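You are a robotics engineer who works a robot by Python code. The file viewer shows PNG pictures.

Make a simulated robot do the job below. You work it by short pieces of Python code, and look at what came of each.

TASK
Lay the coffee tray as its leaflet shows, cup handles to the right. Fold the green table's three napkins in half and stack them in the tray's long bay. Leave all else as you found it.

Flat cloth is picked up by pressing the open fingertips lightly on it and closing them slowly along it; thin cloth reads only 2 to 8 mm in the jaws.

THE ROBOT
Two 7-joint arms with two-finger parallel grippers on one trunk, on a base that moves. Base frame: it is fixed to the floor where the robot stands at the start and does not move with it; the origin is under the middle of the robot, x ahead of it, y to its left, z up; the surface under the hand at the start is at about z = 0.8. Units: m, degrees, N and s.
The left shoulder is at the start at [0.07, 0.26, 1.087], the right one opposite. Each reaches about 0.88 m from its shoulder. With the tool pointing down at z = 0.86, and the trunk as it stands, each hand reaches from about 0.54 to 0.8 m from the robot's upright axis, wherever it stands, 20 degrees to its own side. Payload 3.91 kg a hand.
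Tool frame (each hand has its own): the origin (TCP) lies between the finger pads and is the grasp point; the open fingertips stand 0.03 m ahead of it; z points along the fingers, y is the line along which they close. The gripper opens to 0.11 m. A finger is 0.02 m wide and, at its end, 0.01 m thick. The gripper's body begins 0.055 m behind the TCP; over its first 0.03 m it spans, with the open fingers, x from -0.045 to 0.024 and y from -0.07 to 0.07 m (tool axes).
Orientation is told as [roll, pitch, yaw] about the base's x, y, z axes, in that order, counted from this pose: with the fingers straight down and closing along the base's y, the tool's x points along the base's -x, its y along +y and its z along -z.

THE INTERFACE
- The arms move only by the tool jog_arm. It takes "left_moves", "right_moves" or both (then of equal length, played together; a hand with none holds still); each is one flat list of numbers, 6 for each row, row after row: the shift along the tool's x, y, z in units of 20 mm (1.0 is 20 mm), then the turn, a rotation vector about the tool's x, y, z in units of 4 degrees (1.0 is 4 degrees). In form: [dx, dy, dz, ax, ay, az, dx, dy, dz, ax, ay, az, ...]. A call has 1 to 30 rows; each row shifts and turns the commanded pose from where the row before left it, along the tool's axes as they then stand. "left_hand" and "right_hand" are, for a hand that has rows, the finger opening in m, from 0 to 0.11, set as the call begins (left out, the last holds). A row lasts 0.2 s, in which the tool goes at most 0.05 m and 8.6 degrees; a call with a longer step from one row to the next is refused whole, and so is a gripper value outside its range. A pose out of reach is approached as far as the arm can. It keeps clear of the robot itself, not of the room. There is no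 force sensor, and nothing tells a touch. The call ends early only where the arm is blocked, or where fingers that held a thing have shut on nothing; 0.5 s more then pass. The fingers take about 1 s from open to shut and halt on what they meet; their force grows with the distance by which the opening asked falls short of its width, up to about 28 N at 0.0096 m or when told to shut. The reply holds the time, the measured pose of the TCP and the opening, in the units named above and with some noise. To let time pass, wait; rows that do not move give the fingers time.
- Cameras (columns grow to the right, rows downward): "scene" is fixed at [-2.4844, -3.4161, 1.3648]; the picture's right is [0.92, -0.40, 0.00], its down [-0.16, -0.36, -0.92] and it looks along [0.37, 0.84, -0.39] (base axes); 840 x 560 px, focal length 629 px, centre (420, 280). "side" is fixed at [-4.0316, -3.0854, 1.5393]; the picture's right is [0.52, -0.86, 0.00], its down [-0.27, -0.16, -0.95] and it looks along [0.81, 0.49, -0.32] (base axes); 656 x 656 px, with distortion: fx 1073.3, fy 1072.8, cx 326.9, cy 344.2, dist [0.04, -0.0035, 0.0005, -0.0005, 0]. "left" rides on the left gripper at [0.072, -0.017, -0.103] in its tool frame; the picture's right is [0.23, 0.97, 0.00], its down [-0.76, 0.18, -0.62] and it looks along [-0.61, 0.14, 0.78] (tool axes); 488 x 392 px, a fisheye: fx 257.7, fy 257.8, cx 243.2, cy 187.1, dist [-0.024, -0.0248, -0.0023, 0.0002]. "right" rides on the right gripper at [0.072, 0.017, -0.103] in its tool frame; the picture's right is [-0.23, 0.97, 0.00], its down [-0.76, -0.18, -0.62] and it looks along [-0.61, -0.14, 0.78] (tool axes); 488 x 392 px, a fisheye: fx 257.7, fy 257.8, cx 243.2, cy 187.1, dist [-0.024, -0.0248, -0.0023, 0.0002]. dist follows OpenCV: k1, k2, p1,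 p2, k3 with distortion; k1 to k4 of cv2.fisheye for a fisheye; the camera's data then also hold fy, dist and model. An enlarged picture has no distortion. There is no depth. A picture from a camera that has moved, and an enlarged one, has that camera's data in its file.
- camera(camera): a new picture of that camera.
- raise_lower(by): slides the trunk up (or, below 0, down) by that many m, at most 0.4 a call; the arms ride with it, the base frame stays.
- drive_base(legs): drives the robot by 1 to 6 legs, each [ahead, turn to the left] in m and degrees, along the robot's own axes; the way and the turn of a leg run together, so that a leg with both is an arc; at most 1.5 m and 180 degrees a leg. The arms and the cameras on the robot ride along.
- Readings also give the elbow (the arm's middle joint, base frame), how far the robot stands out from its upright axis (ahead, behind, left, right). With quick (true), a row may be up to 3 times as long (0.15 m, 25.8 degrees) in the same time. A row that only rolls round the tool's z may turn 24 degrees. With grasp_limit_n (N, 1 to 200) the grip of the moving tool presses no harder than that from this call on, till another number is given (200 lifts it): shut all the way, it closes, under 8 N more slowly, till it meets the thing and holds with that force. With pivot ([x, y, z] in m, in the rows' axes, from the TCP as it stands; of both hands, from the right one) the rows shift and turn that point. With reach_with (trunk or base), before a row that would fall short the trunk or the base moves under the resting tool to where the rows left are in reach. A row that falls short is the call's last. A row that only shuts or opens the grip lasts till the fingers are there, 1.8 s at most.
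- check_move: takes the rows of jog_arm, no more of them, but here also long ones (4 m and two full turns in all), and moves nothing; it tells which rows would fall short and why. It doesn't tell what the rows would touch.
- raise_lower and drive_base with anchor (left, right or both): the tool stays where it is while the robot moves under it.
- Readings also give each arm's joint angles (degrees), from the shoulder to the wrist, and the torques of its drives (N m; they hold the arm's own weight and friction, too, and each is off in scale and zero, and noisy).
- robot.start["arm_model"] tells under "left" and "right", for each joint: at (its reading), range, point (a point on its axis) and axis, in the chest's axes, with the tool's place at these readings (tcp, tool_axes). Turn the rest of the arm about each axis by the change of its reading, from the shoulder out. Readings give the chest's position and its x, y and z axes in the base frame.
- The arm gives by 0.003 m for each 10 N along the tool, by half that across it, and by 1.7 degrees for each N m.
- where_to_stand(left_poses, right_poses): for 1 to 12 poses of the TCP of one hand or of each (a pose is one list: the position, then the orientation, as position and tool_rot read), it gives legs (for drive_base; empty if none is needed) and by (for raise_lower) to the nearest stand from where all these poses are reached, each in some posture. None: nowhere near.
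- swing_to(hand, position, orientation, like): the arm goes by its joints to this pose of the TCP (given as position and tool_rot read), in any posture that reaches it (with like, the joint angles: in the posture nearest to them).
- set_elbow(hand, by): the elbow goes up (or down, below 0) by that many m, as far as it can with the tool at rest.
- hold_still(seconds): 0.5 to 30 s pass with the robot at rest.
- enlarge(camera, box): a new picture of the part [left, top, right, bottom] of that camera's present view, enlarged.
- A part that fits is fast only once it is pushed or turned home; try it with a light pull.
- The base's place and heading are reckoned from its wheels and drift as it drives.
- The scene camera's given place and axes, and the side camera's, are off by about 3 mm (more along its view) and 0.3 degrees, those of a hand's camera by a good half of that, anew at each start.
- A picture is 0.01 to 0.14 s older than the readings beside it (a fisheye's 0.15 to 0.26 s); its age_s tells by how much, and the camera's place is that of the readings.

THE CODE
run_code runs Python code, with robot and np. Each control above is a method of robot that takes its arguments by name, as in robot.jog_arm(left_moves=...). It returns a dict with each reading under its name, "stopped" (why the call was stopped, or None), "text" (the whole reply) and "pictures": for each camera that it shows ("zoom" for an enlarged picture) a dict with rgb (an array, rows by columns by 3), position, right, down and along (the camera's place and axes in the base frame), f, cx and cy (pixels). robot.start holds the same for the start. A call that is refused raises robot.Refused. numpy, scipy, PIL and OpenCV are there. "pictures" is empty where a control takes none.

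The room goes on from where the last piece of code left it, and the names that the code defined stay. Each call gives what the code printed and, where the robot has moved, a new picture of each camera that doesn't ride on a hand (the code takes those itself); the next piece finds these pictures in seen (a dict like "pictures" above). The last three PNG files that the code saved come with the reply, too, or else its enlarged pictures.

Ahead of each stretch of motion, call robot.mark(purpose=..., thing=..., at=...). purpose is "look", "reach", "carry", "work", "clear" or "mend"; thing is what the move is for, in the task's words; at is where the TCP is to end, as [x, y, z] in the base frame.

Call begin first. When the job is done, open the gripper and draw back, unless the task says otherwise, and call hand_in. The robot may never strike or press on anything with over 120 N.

Request:
begin()

```text
The code runs in /workdir/runs/start0.
time_s: 0.0
left_position: [0.5248, 0.0521, 1.067]
left_tool_rot: [0.0, 0.0, 0.0]
left_finger_gap: 0.1101
left_joint angles: [129.9, 2.4, -109.5, 80.7, -80.4, 42.0, 164.9]
left_joint torques: [20.42, 5.27, 5.51, -3.74, 0.18, -0.01, -0.02]
left_elbow: [0.368, 0.247, 1.323]
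right_position: [0.4365, -0.4522, 1.0114]
right_tool_rot: [0.1, 0.0, 0.0]
right_finger_gap: 0.1101
right_joint angles: [-21.0, 137.5, 16.4, 112.1, -59.6, 35.2, 138.1]
right_joint torques: [11.76, 10.71, 5.53, -3.3, -0.22, 0.05, 0.06]
right_elbow: [0.2, -0.509, 1.343]
trunk travel left (down, up): [-0.597, 0.343]
robot x, y, heading: [-0.0007, -0.0015, 0.2]
stands out: [0.58, 0.28, 0.33, 0.59]
chest position: [0.0002, -0.0002, 1.0873]
chest axes: [[1.0, 0.0, -0.0002], [0.0, 1.0, 0.0002], [0.0002, -0.0002, 1.0]]
at 0 s; pictures: scene, side
```

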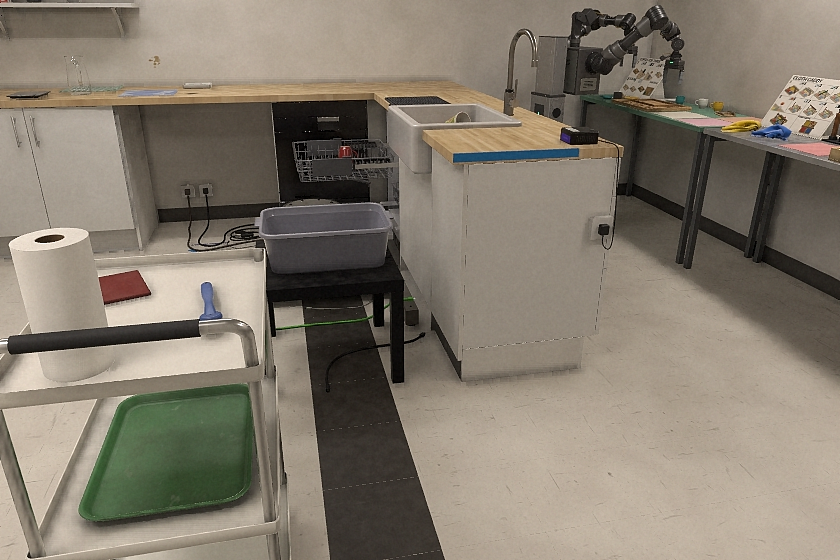

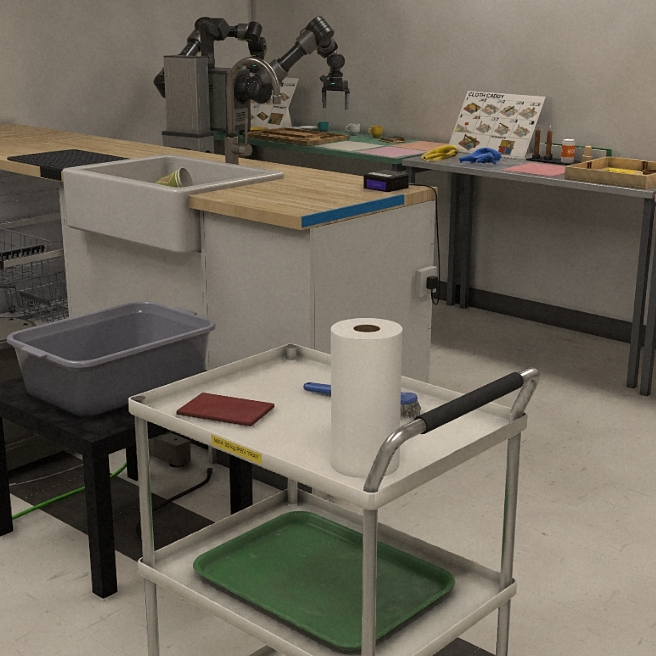

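```python
from PIL import Image
import json
def save(p,name,scale=1):
    im=Image.fromarray(np.asarray(p['rgb']).astype(np.uint8))
    if scale!=1: im=im.resize((int(im.width*scale),int(im.height*scale)),Image.LANCZOS)
    im.save(name)
print({k:(v if k not in('pictures','text') else '...') for k,v in robot.start.items()})
L=robot.camera(camera='left'); R=robot.camera(camera='right')
print(L['text'])
pl=L['pictures']['left']; pr=R['pictures']['right']
print({k:v for k,v in pl.items() if k!='rgb'})
print({k:v for k,v in pr.items() if k!='rgb'})
save(pl,'l.png',2); save(pr,'r.png',2)
```

```text
{'stopped': None, 'text': '...', 'time_s': 0.0, 'left_position': [0.5248, 0.0521, 1.067], 'left_tool_rot': [0.0, 0.0, 0.0], 'left_finger_gap': 0.1101, 'left_joint angles': [129.9, 2.4, -109.5, 80.7, -80.4, 42.0, 164.9], 'left_joint torques': [20.42, 5.27, 5.51, -3.74, 0.18, -0.01, -0.02], 'left_elbow': [0.368, 0.247, 1.323], 'right_position': [0.4365, -0.4522, 1.0114], 'right_tool_rot': [0.1, 0.0, 0.0], 'right_finger_gap': 0.1101, 'right_joint angles': [-21.0, 137.5, 16.4, 112.1, -59.6, 35.2, 138.1], 'right_joint torques': [11.76, 10.71, 5.53, -3.3, -0.22, 0.05, 0.06], 'right_elbow': [0.2, -0.509, 1.343], 'trunk travel left (down, up)': [-0.597, 0.343], 'robot x, y, heading': [-0.0007, -0.0015, 0.2], 'stands out': [0.58, 0.28, 0.33, 0.59], 'chest position': [0.0002, -0.0002, 1.0873], 'chest axes': [[1.0, 0.0, -0.0002], [0.0, 1.0, 0.0002], [0.0002, -0.0002, 1.0]], 'pictures': '...', 'arm_model': {'left': {'at': [129.88, 2.44, -109.46, 80.71, -80.39, 42.02, 164.85], 'range': [[-66.0, 170.0], [-23.0, 147.0], [-147.0, 147.0], [2.0, 144.0], [-84.0, 84.0], [-115.0, 115.0], [-172.0, 172.0]], 'point': [[0.0698, 0.188, 0.0], [0.0698, 0.2604, 0.0], [0.1569, 0.2652, 0.0728], [0.3675, 0.2473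, 0.2354], [0.4744, 0.0392, 0.2275], [0.5245, 0.0527, 0.1699], [0.5246, 0.0526, 0.1149]], 'axis': [[0.0, -1.0, 0.0002], [-0.6413, 0.0001, 0.7673], [-0.7666, -0.0428, -0.6407], [0.5938, 0.3326, -0.7327], [-0.7171, -0.1942, -0.6693], [-0.2607, 0.9654, -0.0008], [-0.0002, 0.0008, 1.0]], 'slides': [False, False, False, False, False, False, False], 'tcp': [0.5246, 0.0525, -0.0201], 'tool_axes': [[-1.0, 0.0006, -0.0002], [0.0006, 1.0, -0.0008], [0.0002, -0.0008, -1.0]]}, 'right': {'at': [-21.0, 137.52, 16.42, 112.08, -59.62, 35.17, 138.07], 'range': [[-66.0, 170.0], [-23.0, 147.0], [-147.0, 147.0], [2.0, 144.0], [-84.0, 84.0], [-115.0, 115.0], [-172.0, 172.0]], 'point': [[0.0698, -0.1876, 0.0001], [0.0698, -0.2599, 0.0001], [0.0998, -0.3366, 0.0783], [0.1997, -0.509, 0.2556], [0.4028, -0.4222, 0.1778], [0.436, -0.452, 0.1145], [0.4361, -0.452, 0.0595]], 'axis': [[0.0, -1.0, 0.0002], [-0.9337, 0.0001, 0.3582], [0.2642, -0.6752, 0.6887], [-0.0319, 0.7076, 0.7059], [0.6072, -0.5473, 0.576], [0.6688, 0.7434, 0.0014], [0.001, 0.001, -1.0]], 'slides': [False, False, False, False, False, False, False], 'tcp': [0.4362, -0.4518, -0.0755], 'tool_axes': [[-1.0, 0.0008, -0.001], [0.0008, 1.0, 0.001], [0.001, 0.001, -1.0]]}}}
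taken
{'position': array([0.452 , 0.0352, 1.1703]), 'right': array([-2.276e-01,  9.738e-01, -5.000e-04]), 'down': array([0.7617, 0.1783, 0.6229]), 'along': array([ 0.6067,  0.1415, -0.7822]), 'f': 257.7, 'cx': 243.2, 'cy': 187.1, 'fy': 257.8, 'dist': array([-0.024 , -0.0248, -0.0023,  0.0002]), 'model': 'fisheye', 'age_s': 0.243}
{'position': array([ 0.3637, -0.4365,  1.1148]), 'right': array([0.2274, 0.9738, 0.0014]), 'down': array([ 0.761 , -0.1786,  0.6237]), 'along': array([ 0.6075, -0.1407, -0.7817]), 'f': 257.7, 'cx': 243.2, 'cy': 187.1, 'fy': 257.8, 'dist': array([-0.024 , -0.0248, -0.0023,  0.0002]), 'model': 'fisheye', 'age_s': 0.199}
at 0 s; pictures: l.png, r.png
```

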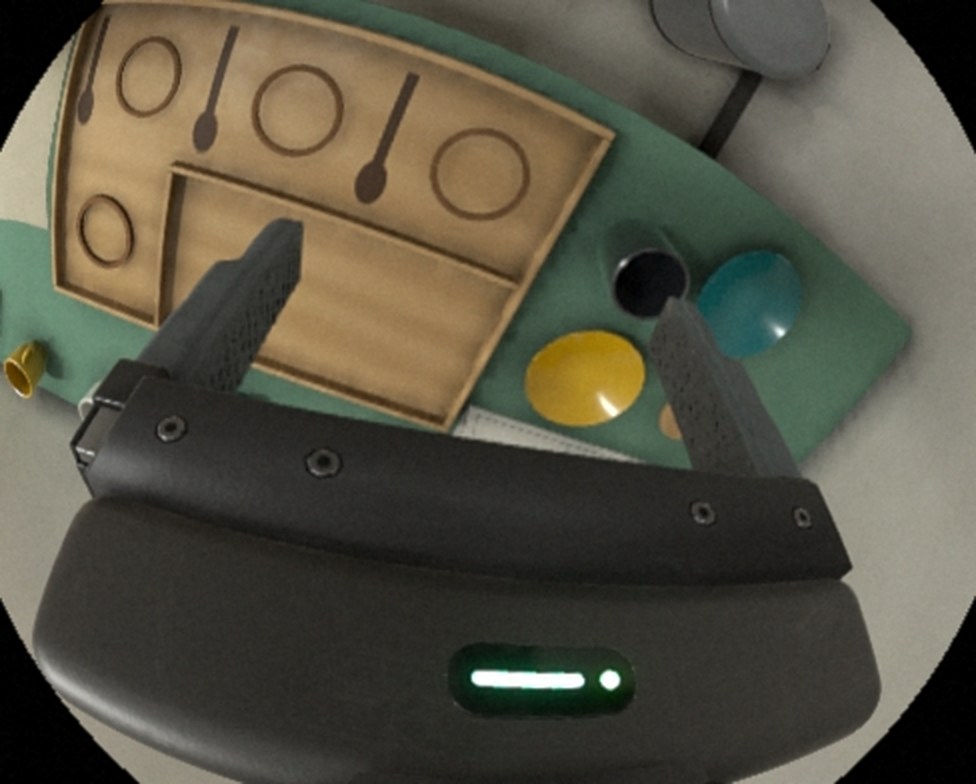

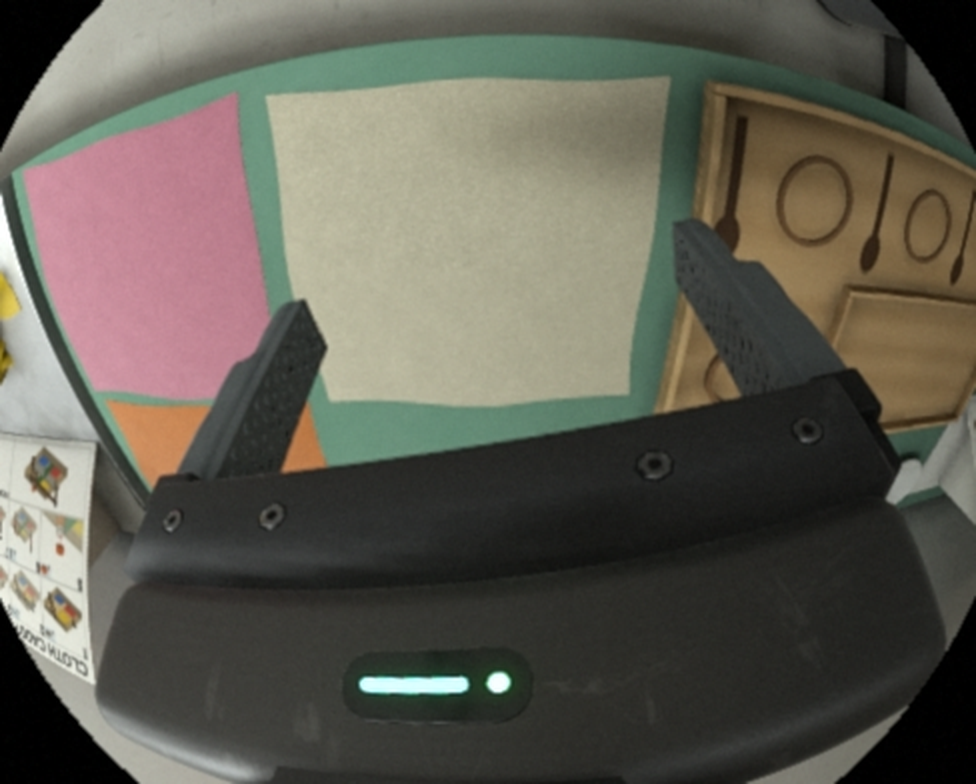

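```python
def enl(cam,box,name=None,scale=1):
    r=robot.enlarge(camera=cam,box=box); p=r['pictures']['zoom']
    if name: save(p,name,scale)
    return p
z1=enl('scene',[590,35,770,155],'a.png')
z2=enl('side',[230,60,450,180],'b.png')
z3=enl('scene',[610,45,690,110],'c.png')
print(z1['rgb'].shape,z2['rgb'].shape,z3['rgb'].shape,{k:v for k,v in z1.items() if k!='rgb'})
```

```text
(560, 840, 3) (656, 656, 3) (560, 840, 3) {'position': array([-2.4844, -3.4161,  1.3648]), 'right': array([ 0.9159, -0.4013,  0.    ]), 'down': array([-0.1581, -0.3609, -0.9191]), 'along': array([ 0.3688,  0.8418, -0.3941]), 'f': 2934.7, 'cx': -793.3, 'cy': 1143.3, 'age_s': 0.097}
at 0 s; pictures: a.png, b.png, c.png
```

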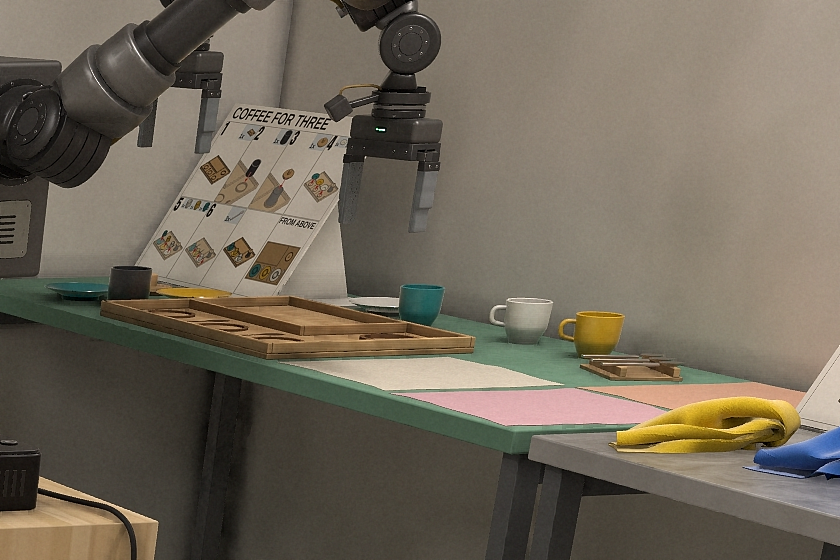

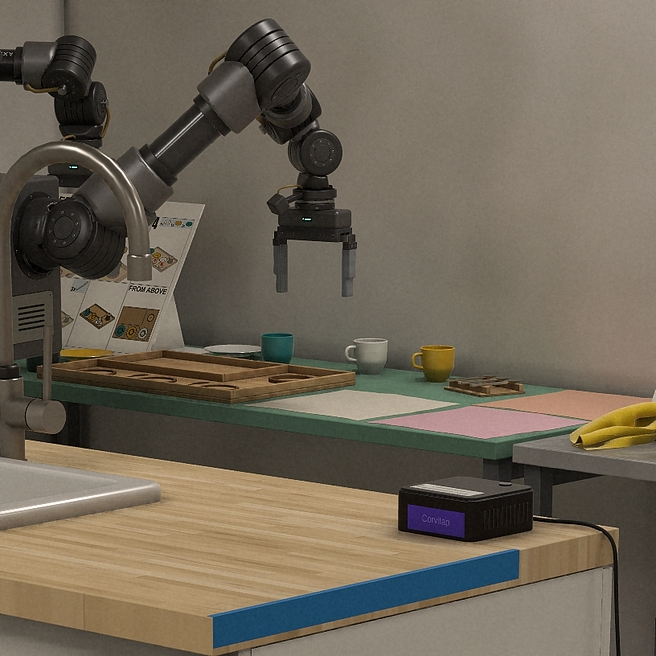

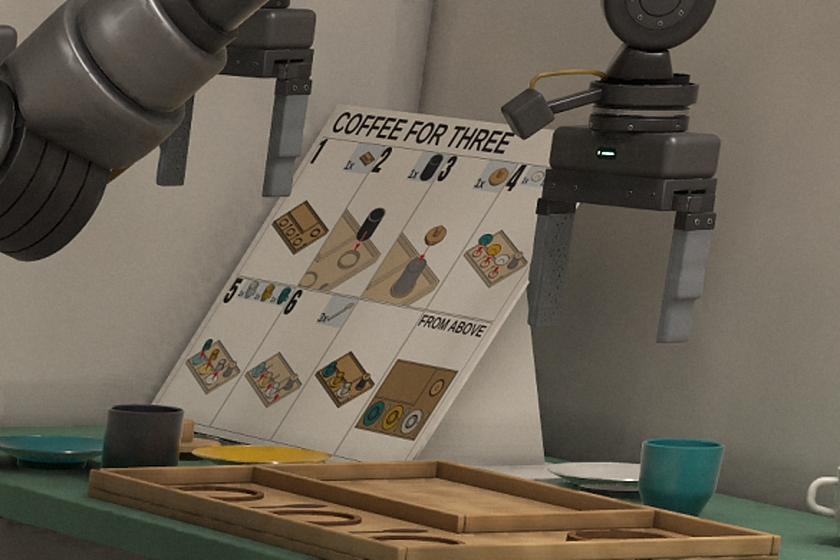

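```python
import cv2
def enl_avg(cam,box,n=6):
    ps=[enl(cam,box) for i in range(n)]
    p=dict(ps[0]); p['rgb']=np.mean([q['rgb'].astype(float) for q in ps],axis=0)
    return p
z=enl_avg('scene',[610,50,690,105],8)
im=z['rgb']
save(z,'a.png',1)
print(im.shape)
z2=enl_avg('side',[245,70,305,135],8)
save(z2,'b.png',1.5)
```

```text
(560, 840, 3)
at 0 s; pictures: a.png, b.png
```

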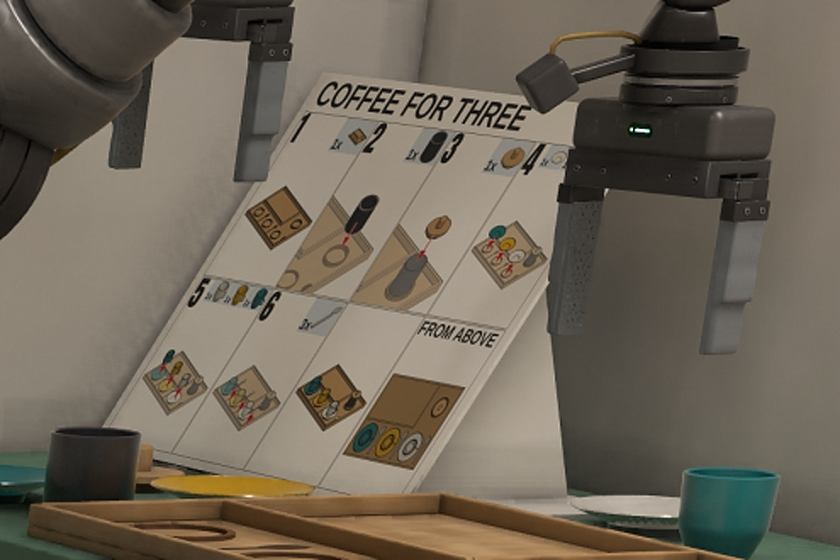

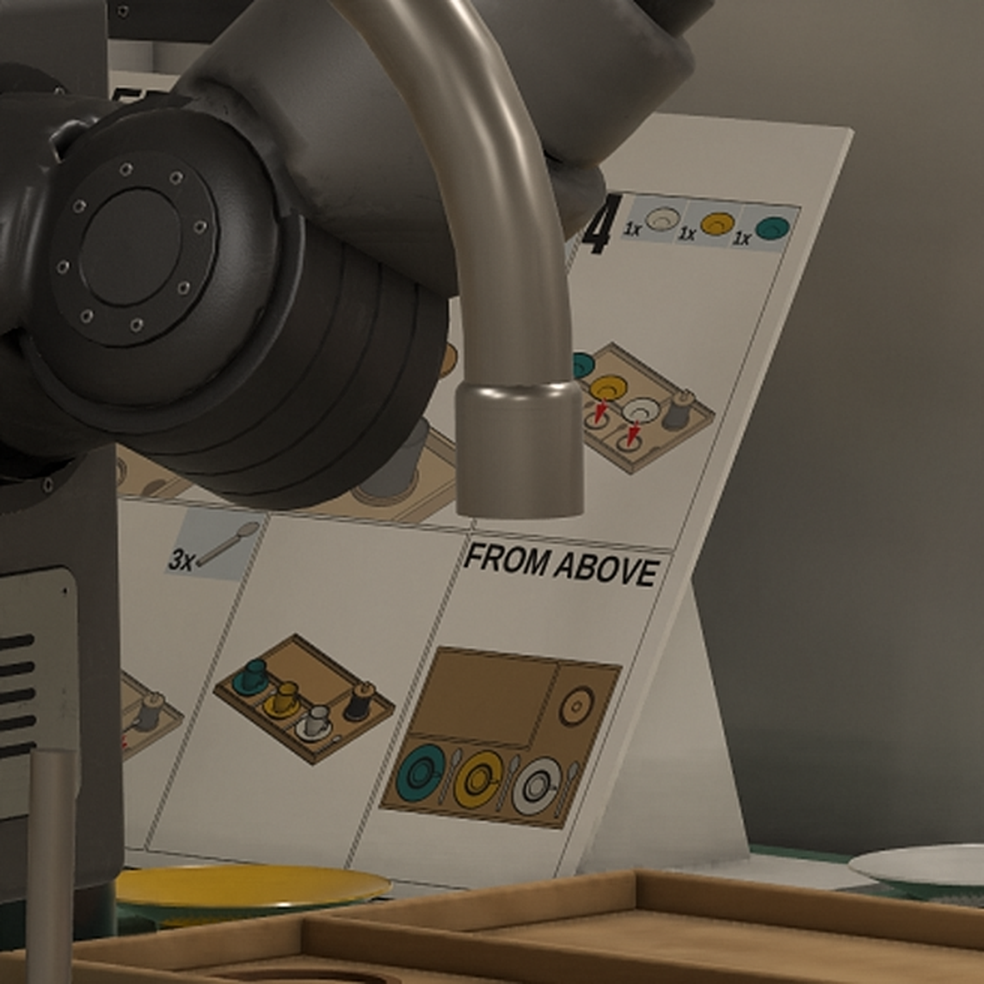

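```python
from scipy.spatial.transform import Rotation as Rot
def axes(p): return np.array([p['right'],p['down'],p['along']],float)
def ortho(A):
    u,s,vt=np.linalg.svd(A); return u@vt
def proj(p,P):
    P=np.asarray(P,float); A=ortho(axes(p))
    c=(P-np.asarray(p['position']))@A.T
    x,y,z=c[...,0],c[...,1],c[...,2]
    fx=p['f']; fy=p.get('fy',fx)
    if p.get('model')=='fisheye':
        r=np.hypot(x,y); th=np.arctan2(r,z); k=p['dist']
        td=th*(1+k[0]*th**2+k[1]*th**4+k[2]*th**6+k[3]*th**8)
        td=np.where(th>1.35,10,td)
        s=td/np.maximum(r,1e-9)
        return np.stack([p['cx']+fx*x*s,p['cy']+fy*y*s],-1)
    a=x/z;b=y/z
    if p.get('dist') is not None:
        k=p['dist']; r2=a*a+b*b; rad=1+k[0]*r2+k[1]*r2*r2+k[4]*r2**3
        a,b=a*rad+2*k[2]*a*b+k[3]*(r2+2*a*a), b*rad+k[2]*(r2+2*b*b)+2*k[3]*a*b
    return np.stack([p['cx']+fx*a,p['cy']+fy*b],-1)
def ray(p,uv):
    uv=np.asarray(uv,float); A=ortho(axes(p)); fx=p['f']; fy=p.get('fy',fx)
    a=(uv[...,0]-p['cx'])/fx; b=(uv[...,1]-p['cy'])/fy
    if p.get('model')=='fisheye':
        td=np.hypot(a,b); k=p['dist']; th=td.copy()
        for i in range(30):
            f=th*(1+k[0]*th**2+k[1]*th**4+k[2]*th**6+k[3]*th**8)-td
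            d=1+3*k[0]*th**2+5*k[1]*th**4+7*k[2]*th**6+9*k[3]*th**8
            th=th-f/d
        s=np.sin(th)/np.maximum(td,1e-9)
        c=np.stack([a*s,b*s,np.cos(th)],-1)
    else:
        if p.get('dist') is not None:
            k=p['dist']; a0,b0=a,b
            for i in range(10):
                r2=a*a+b*b; rad=1+k[0]*r2+k[1]*r2*r2+k[4]*r2**3
                a,b=(a0-2*k[2]*a*b-k[3]*(r2+2*a*a))/rad,(b0-k[2]*(r2+2*b*b)-2*k[3]*a*b)/rad
        c=np.stack([a,b,np.ones_like(a)],-1); c=c/np.linalg.norm(c,axis=-1,keepdims=True)
    return c@A
def onz(p,uv,z):
    d=ray(p,uv); o=np.asarray(p['position'])
    t=(z-o[2])/d[...,2]
    return o+d*t[...,None]
def tri(obs):
    M=np.zeros((3,3));b=np.zeros(3)
    for p,uv in obs:
        d=ray(p,uv); Q=np.eye(3)-np.outer(d,d); M+=Q; b+=Q@np.asarray(p['position'])
    X=np.linalg.solve(M,b)
    return X,[np.round(proj(p,X)-np.array(uv),1) for p,uv in obs]
def topdown(p,z,xr,yr,res=0.001,name=None,grid=0.05):
    # picture up = +x, right = -y
    xs=np.arange(xr[1],xr[0],-res); ys=np.arange(yr[1],yr[0],-res)
    X,Y=np.meshgrid(xs,ys,indexing='ij')
    uv=proj(p,np.stack([X,Y,np.full_like(X,z)],-1)).astype(np.float32)
    im=cv2.remap(np.asarray(p['rgb']).astype(np.float32),uv[...,0],uv[...,1],cv2.INTER_CUBIC)
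    im=np.clip(im,0,255).astype(np.uint8).copy()
    if grid:
        ov=im.copy()
        for x in np.arange(np.ceil(xr[0]/grid)*grid,xr[1],grid):
            r=int(round((xr[1]-x)/res)); cv2.line(ov,(0,r),(im.shape[1],r),(0,0,255),1)
        for y in np.arange(np.ceil(yr[0]/grid)*grid,yr[1],grid):
            c=int(round((yr[1]-y)/res)); cv2.line(ov,(c,0),(c,im.shape[0]),(0,0,255),1)
        im=cv2.addWeighted(im,0.75,ov,0.25,0)
        for x in np.arange(np.ceil(xr[0]/grid)*grid,xr[1],grid):
            r=int(round((xr[1]-x)/res)); cv2.putText(im,'%.2f'%x,(2,r-2),0,0.4,(255,0,0),1)
        for y in np.arange(np.ceil(yr[0]/grid)*grid,yr[1],grid):
            c=int(round((yr[1]-y)/res)); cv2.putText(im,'%.2f'%y,(c+1,12),0,0.35,(255,0,0),1)
    if name: Image.fromarray(im).save(name)
    return im
def cam_avg(c,n=4):
    ps=[robot.camera(camera=c)['pictures'][c] for i in range(n)]
    p=dict(ps[0]); p['rgb']=np.mean([q['rgb'].astype(float) for q in ps],axis=0)
    for k in ('position','right','down','along'): p[k]=np.mean([q[k] for q in ps],axis=0)
    return p
pl0=cam_avg('left',6); pr0=cam_avg('right',6)
topdown(pl0,0.8,(0.25,0.95),(-0.5,0.6),name='a.png')
topdown(pr0,0.8,(0.25,0.95),(-1.0,0.1),name='b.png')
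zs=enl_avg('scene',[660,85,750,130],6); save(zs,'c.png',1.5)
```

```text
at 0 s; pictures: a.png, b.png, c.png
```

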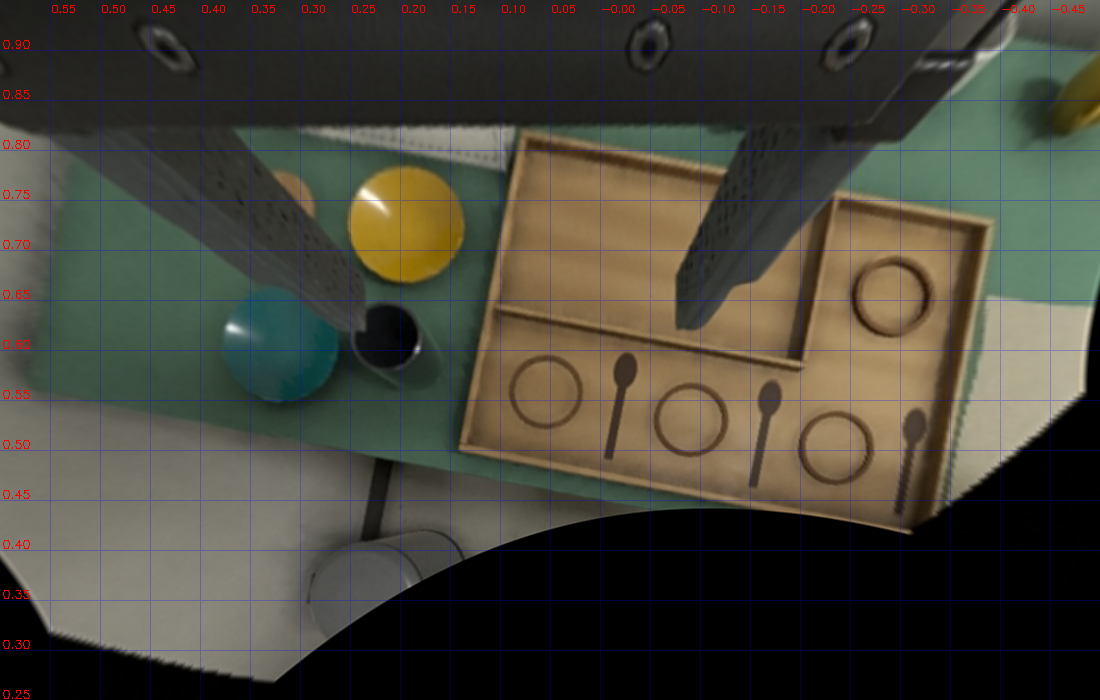

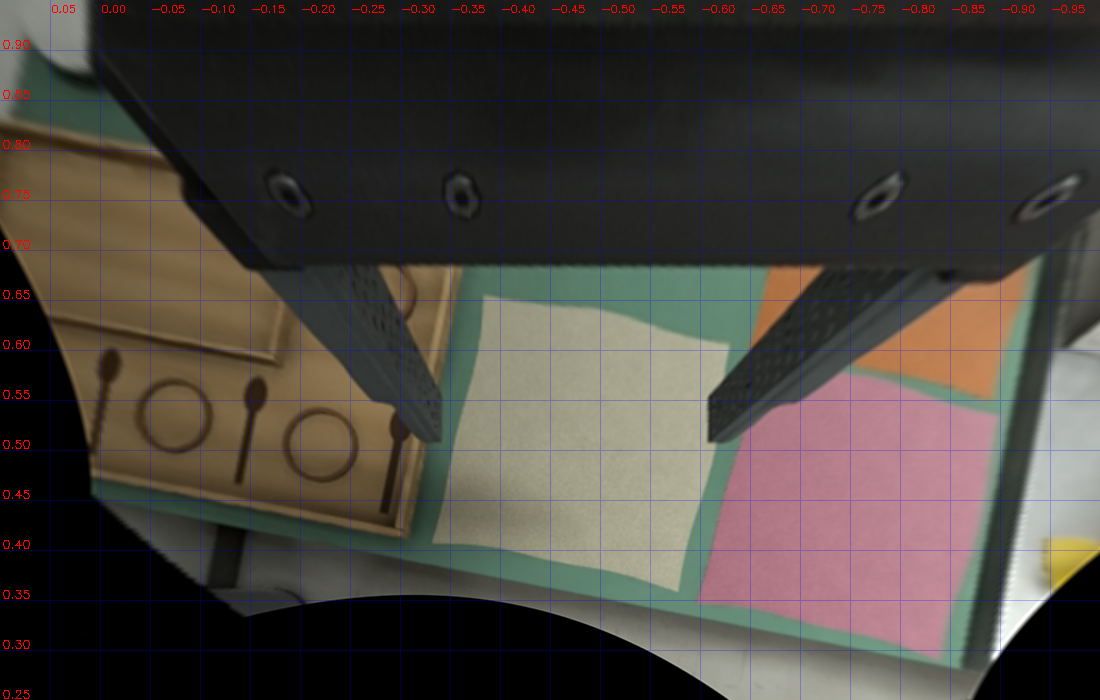

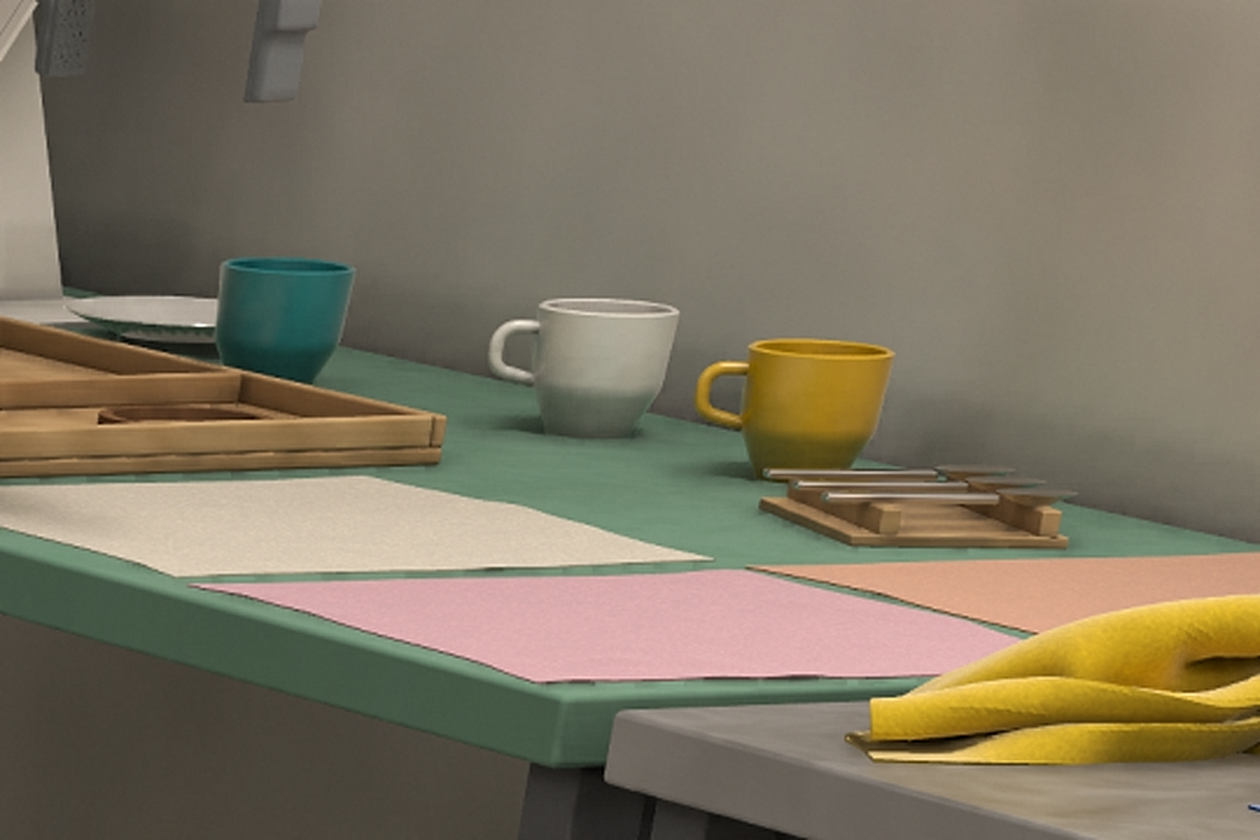

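```python
s1=enl_avg('scene',[595,80,650,110],8); save(s1,'a.png',1.5)
s2=enl_avg('side',[335,115,415,160],8); save(s2,'b.png',1.8)
s3=enl_avg('side',[280,110,350,160],8); save(s3,'c.png',1.8)
```

```text
at 0 s; pictures: a.png, b.png, c.png
```

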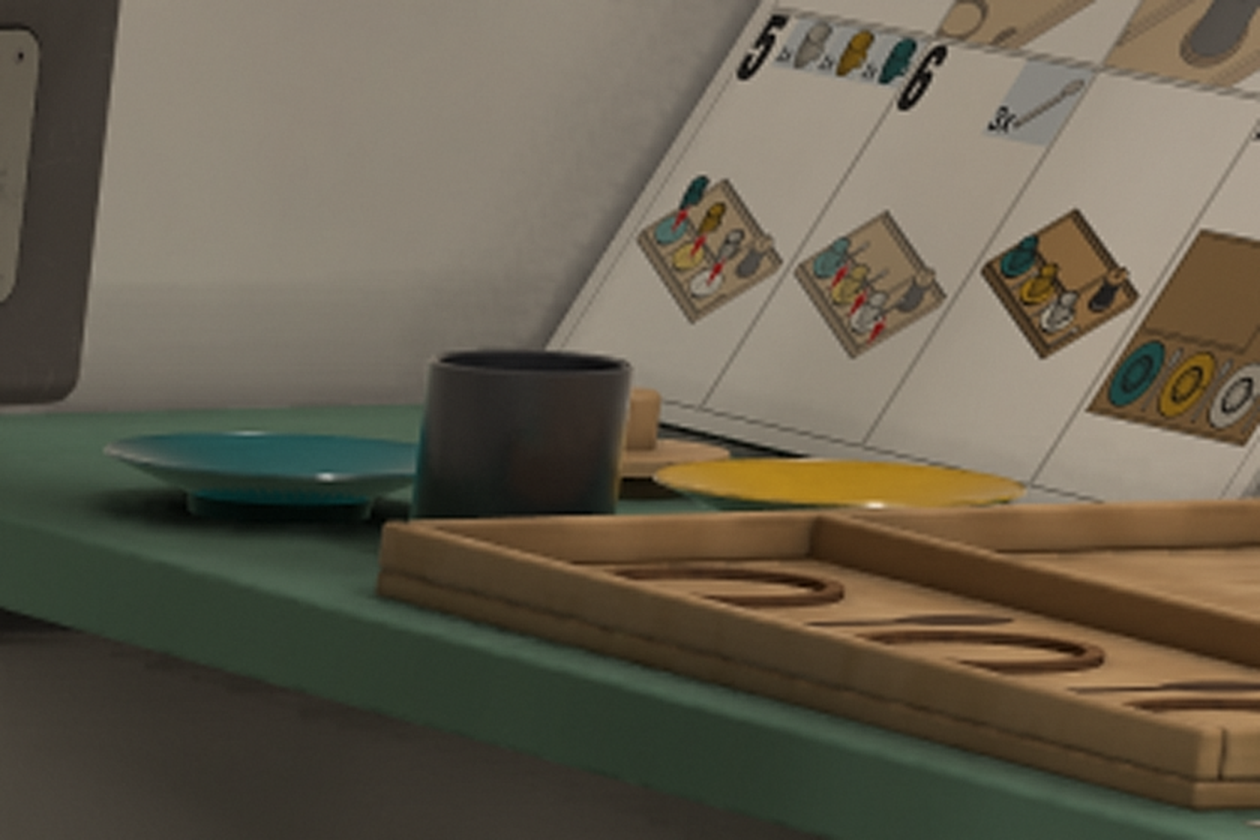

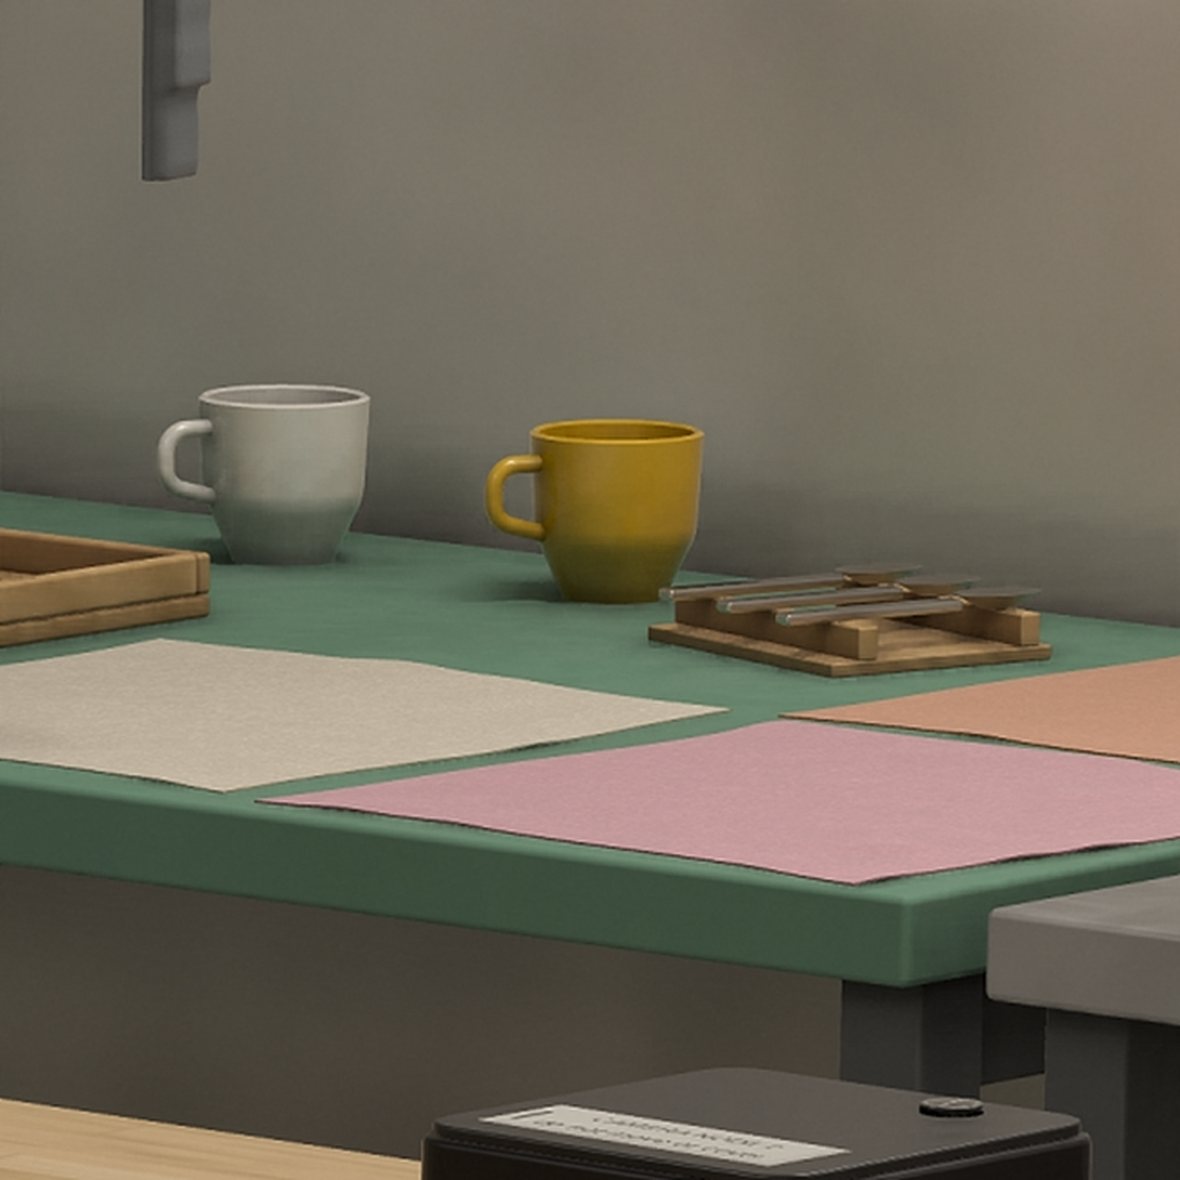

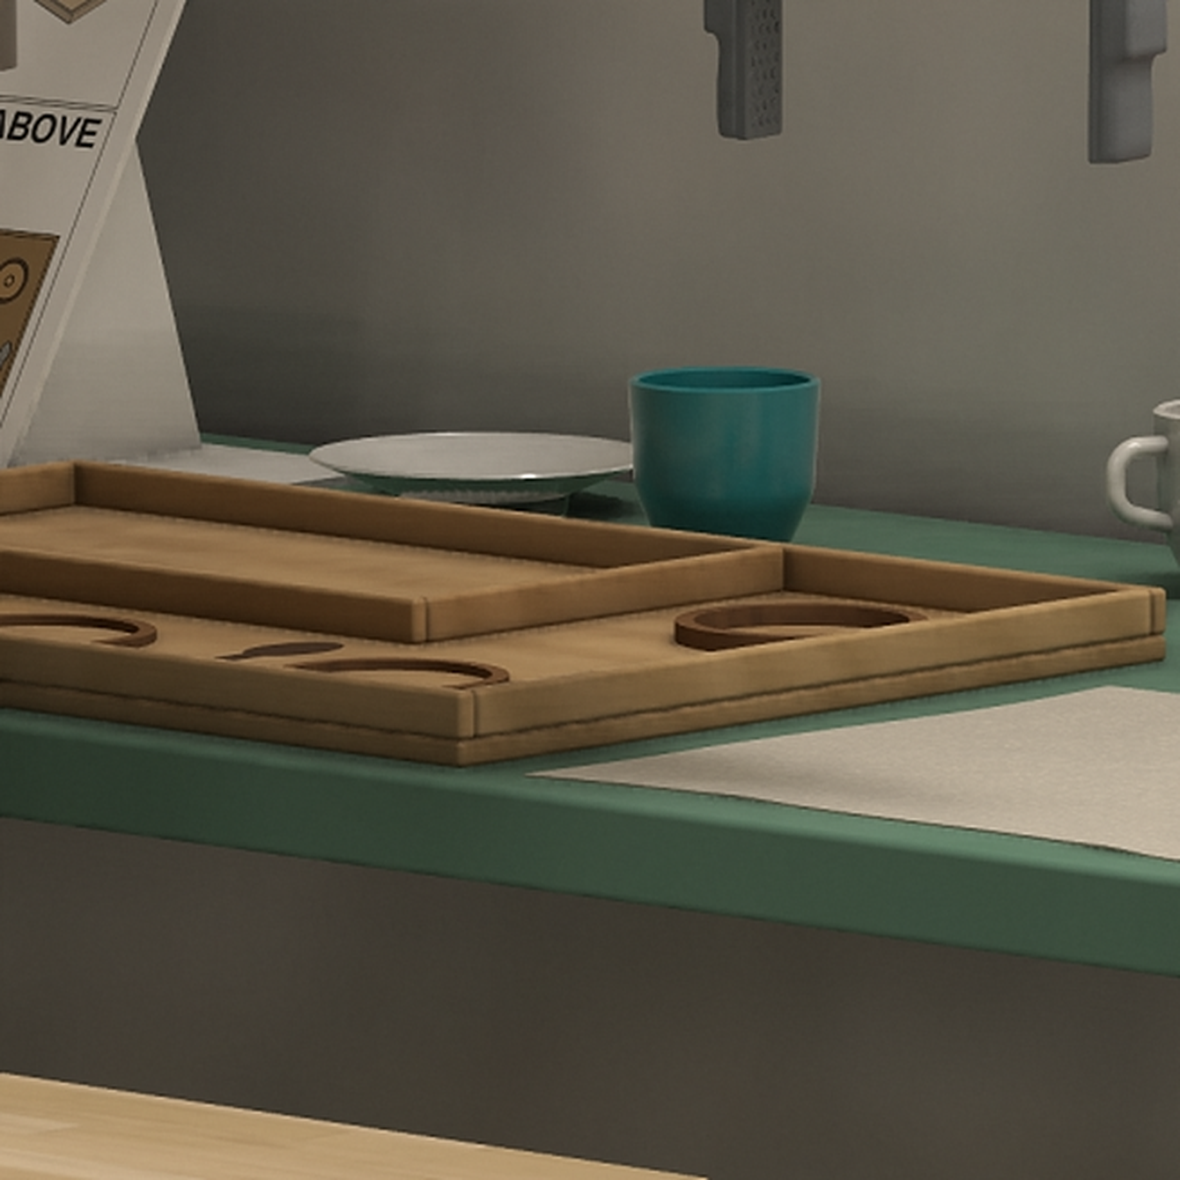

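```python
h1=enl_avg('left',[250,100,410,230],4); save(h1,'a.png',2)
print(h1['rgb'].shape,{k:v for k,v in h1.items() if k!='rgb'})
h2=enl_avg('left',[255,158,335,222],4); save(h2,'b.png',2)
h3=enl_avg('left',[335,118,415,182],4); save(h3,'c.png',2)
print(h2['rgb'].shape,{k:v for k,v in h2.items() if k!='rgb'})
```

```text
(488, 488, 3) {'position': array([0.452 , 0.0352, 1.1703]), 'right': array([-2.276e-01,  9.738e-01, -5.000e-04]), 'down': array([0.7617, 0.1783, 0.6229]), 'along': array([ 0.6067,  0.1415, -0.7822]), 'f': 615.4, 'cx': -16.5, 'cy': 313.6, 'age_s': 0.243}
(488, 488, 3) {'position': array([0.452 , 0.0352, 1.1703]), 'right': array([-2.276e-01,  9.738e-01, -5.000e-04]), 'down': array([0.7617, 0.1783, 0.6229]), 'along': array([ 0.6067,  0.1415, -0.7822]), 'f': 1475.7, 'cx': -67.5, 'cy': 226.2, 'age_s': 0.243}
at 0 s; pictures: a.png, b.png, c.png
```

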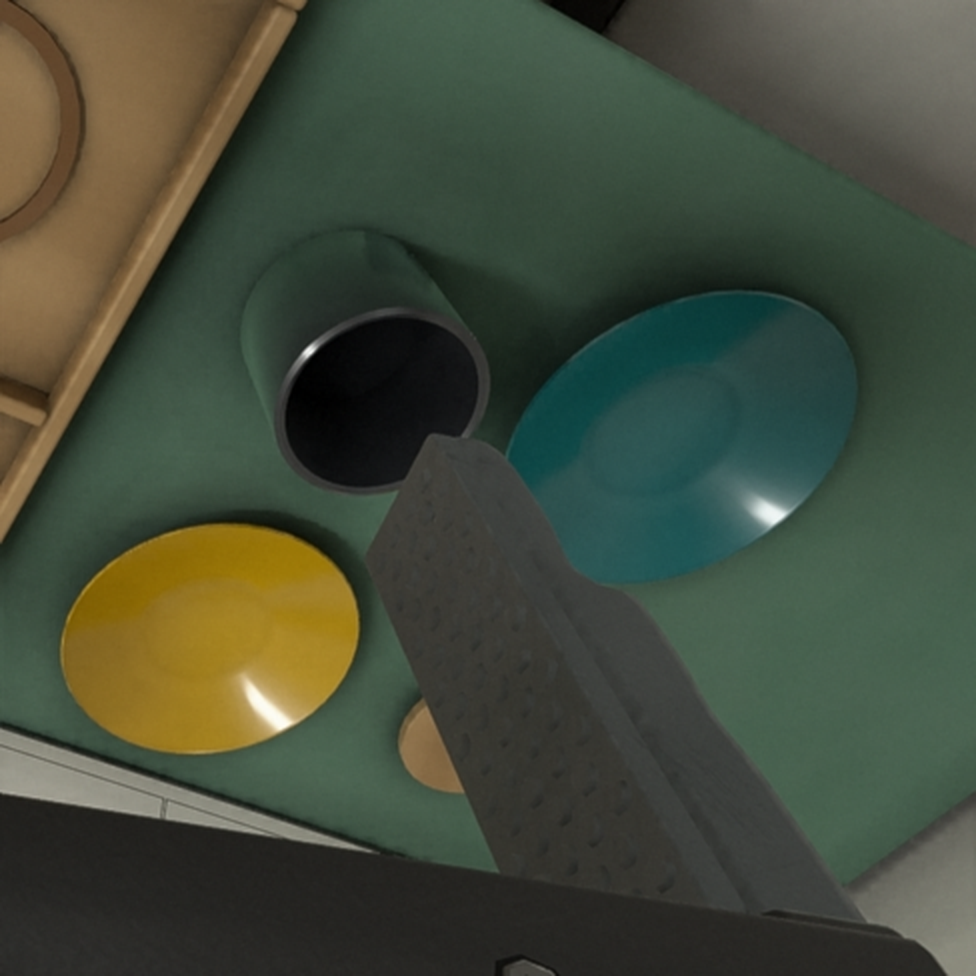

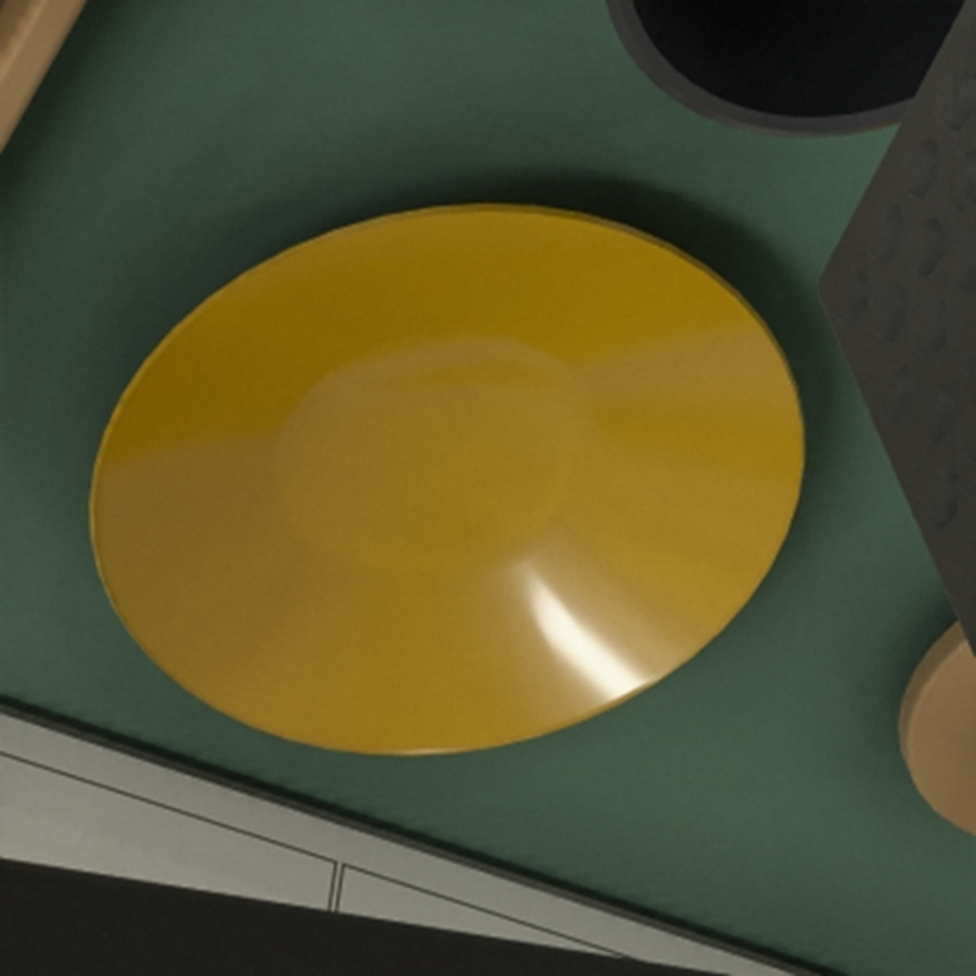

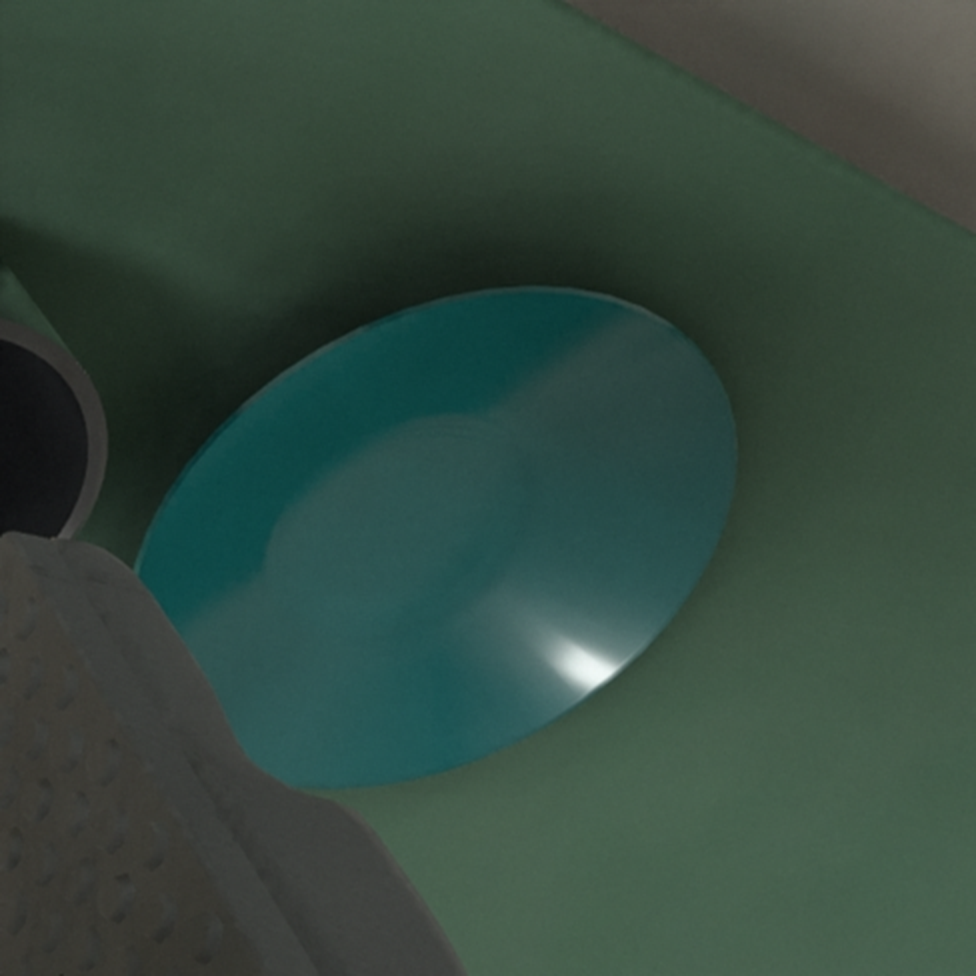

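```python
from scipy.optimize import least_squares
from scipy import ndimage as ndi
def samp(p,uv):
    im=np.asarray(p['rgb'],float)
    return np.stack([ndi.map_coordinates(im[...,c],[uv[...,1],uv[...,0]],order=1,cval=np.nan) for c in range(3)],-1)
def circ_edges(p,c,z,r,w=0.004,n=120,ang=None,sign=0):
    a=np.linspace(0,2*np.pi,n,endpoint=False) if ang is None else np.radians(np.linspace(ang[0],ang[1],n))
    rr=np.linspace(r-w,r+w,81)
    P=np.stack([c[0]+np.outer(np.cos(a),rr),c[1]+np.outer(np.sin(a),rr),np.full((n,81),z)],-1)
    uv=proj(p,P); v=samp(p,uv)
    g=ndi.gaussian_filter1d(v,2,axis=1,order=1)
    m=np.linalg.norm(g,axis=-1) if sign==0 else sign*g.sum(-1)
    ok=~np.isnan(m).any(1); m=np.nan_to_num(m); i=m.argmax(1)
    ok&=(i>2)&(i<78)
    return uv[np.arange(n),i][ok]
def circ_fit(p,uv,z,r=None):
    P=onz(p,uv,z)[:,:2]; c0=P.mean(0)
    if r is None:
        s=least_squares(lambda q:np.hypot(*(P-q[:2]).T)-q[2],[*c0,0.04],loss='cauchy',f_scale=0.0004); q=s.x
    else:
        s=least_squares(lambda q:np.hypot(*(P-q[:2]).T)-r,[*c0],loss='cauchy',f_scale=0.0004); q=np.r_[s.x,r]
    return q,np.median(np.abs(s.fun)),np.mean(np.abs(s.fun)<0.0006)
def circle(p,c,z,r,w=0.006,ang=None,sign=0,fix=False,show=False):
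    r0=r
    for ww in (w,w*0.5,0.002):
        uv=circ_edges(p,c,z,r,ww,ang=ang,sign=sign)
        q,e,fr=circ_fit(p,uv,z,r0 if fix else None); c=q[:2]; r=q[2]
    print('circle z=%.4f c=(%.4f, %.4f) D=%.4f med %.5f inl %.2f'%(z,q[0],q[1],2*q[2],e,fr))
    return q,uv
for z in (0.815,0.82):
    circle(h2,(0.712,0.186),z,0.055)
    circle(h3,(0.598,0.305),z,0.055)
def box_at(p,P,half):
    uv=proj(p,P); return [float(uv[0]-half),float(uv[1]-half),float(uv[0]+half),float(uv[1]+half)]
def clipbox(b,W=488,H=392):
    w=b[2]-b[0];h=b[3]-b[1]
    l=min(max(b[0],0),W-w); t=min(max(b[1],0),H-h)
    return [int(round(l)),int(round(t)),int(round(l+w)),int(round(t+h))]
def look(cam,P,half=40,n=3,name=None,scale=2):
    p=robot.camera(camera=cam)['pictures'][cam]
    H,W=p['rgb'].shape[:2]
    z=enl_avg(cam,clipbox(box_at(p,P,half),W,H),n)
    if name: save(z,name,scale)
    return z
rl3=look('left',[0.503,-0.228,0.81],40,name='a.png'); rr3=look('right',[0.503,-0.228,0.81],40,name='b.png')
rl2=look('left',[0.53,-0.085,0.81],40); rr2=look('right',[0.53,-0.085,0.81],40)
rl1=look('left',[0.557,0.055,0.81],40); rlp=look('left',[0.65,-0.28,0.81],40,name='c.png')
```

```text
circle z=0.8150 c=(0.7161, 0.1893) D=0.1105 med 0.00009 inl 0.97
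circle z=0.8150 c=(0.6008, 0.3097) D=0.1105 med 0.00010 inl 0.80
circle z=0.8200 c=(0.7123, 0.1871) D=0.1089 med 0.00009 inl 0.97
circle z=0.8200 c=(0.5988, 0.3058) D=0.1089 med 0.00010 inl 0.80
at 0 s; pictures: a.png, b.png, c.png
```

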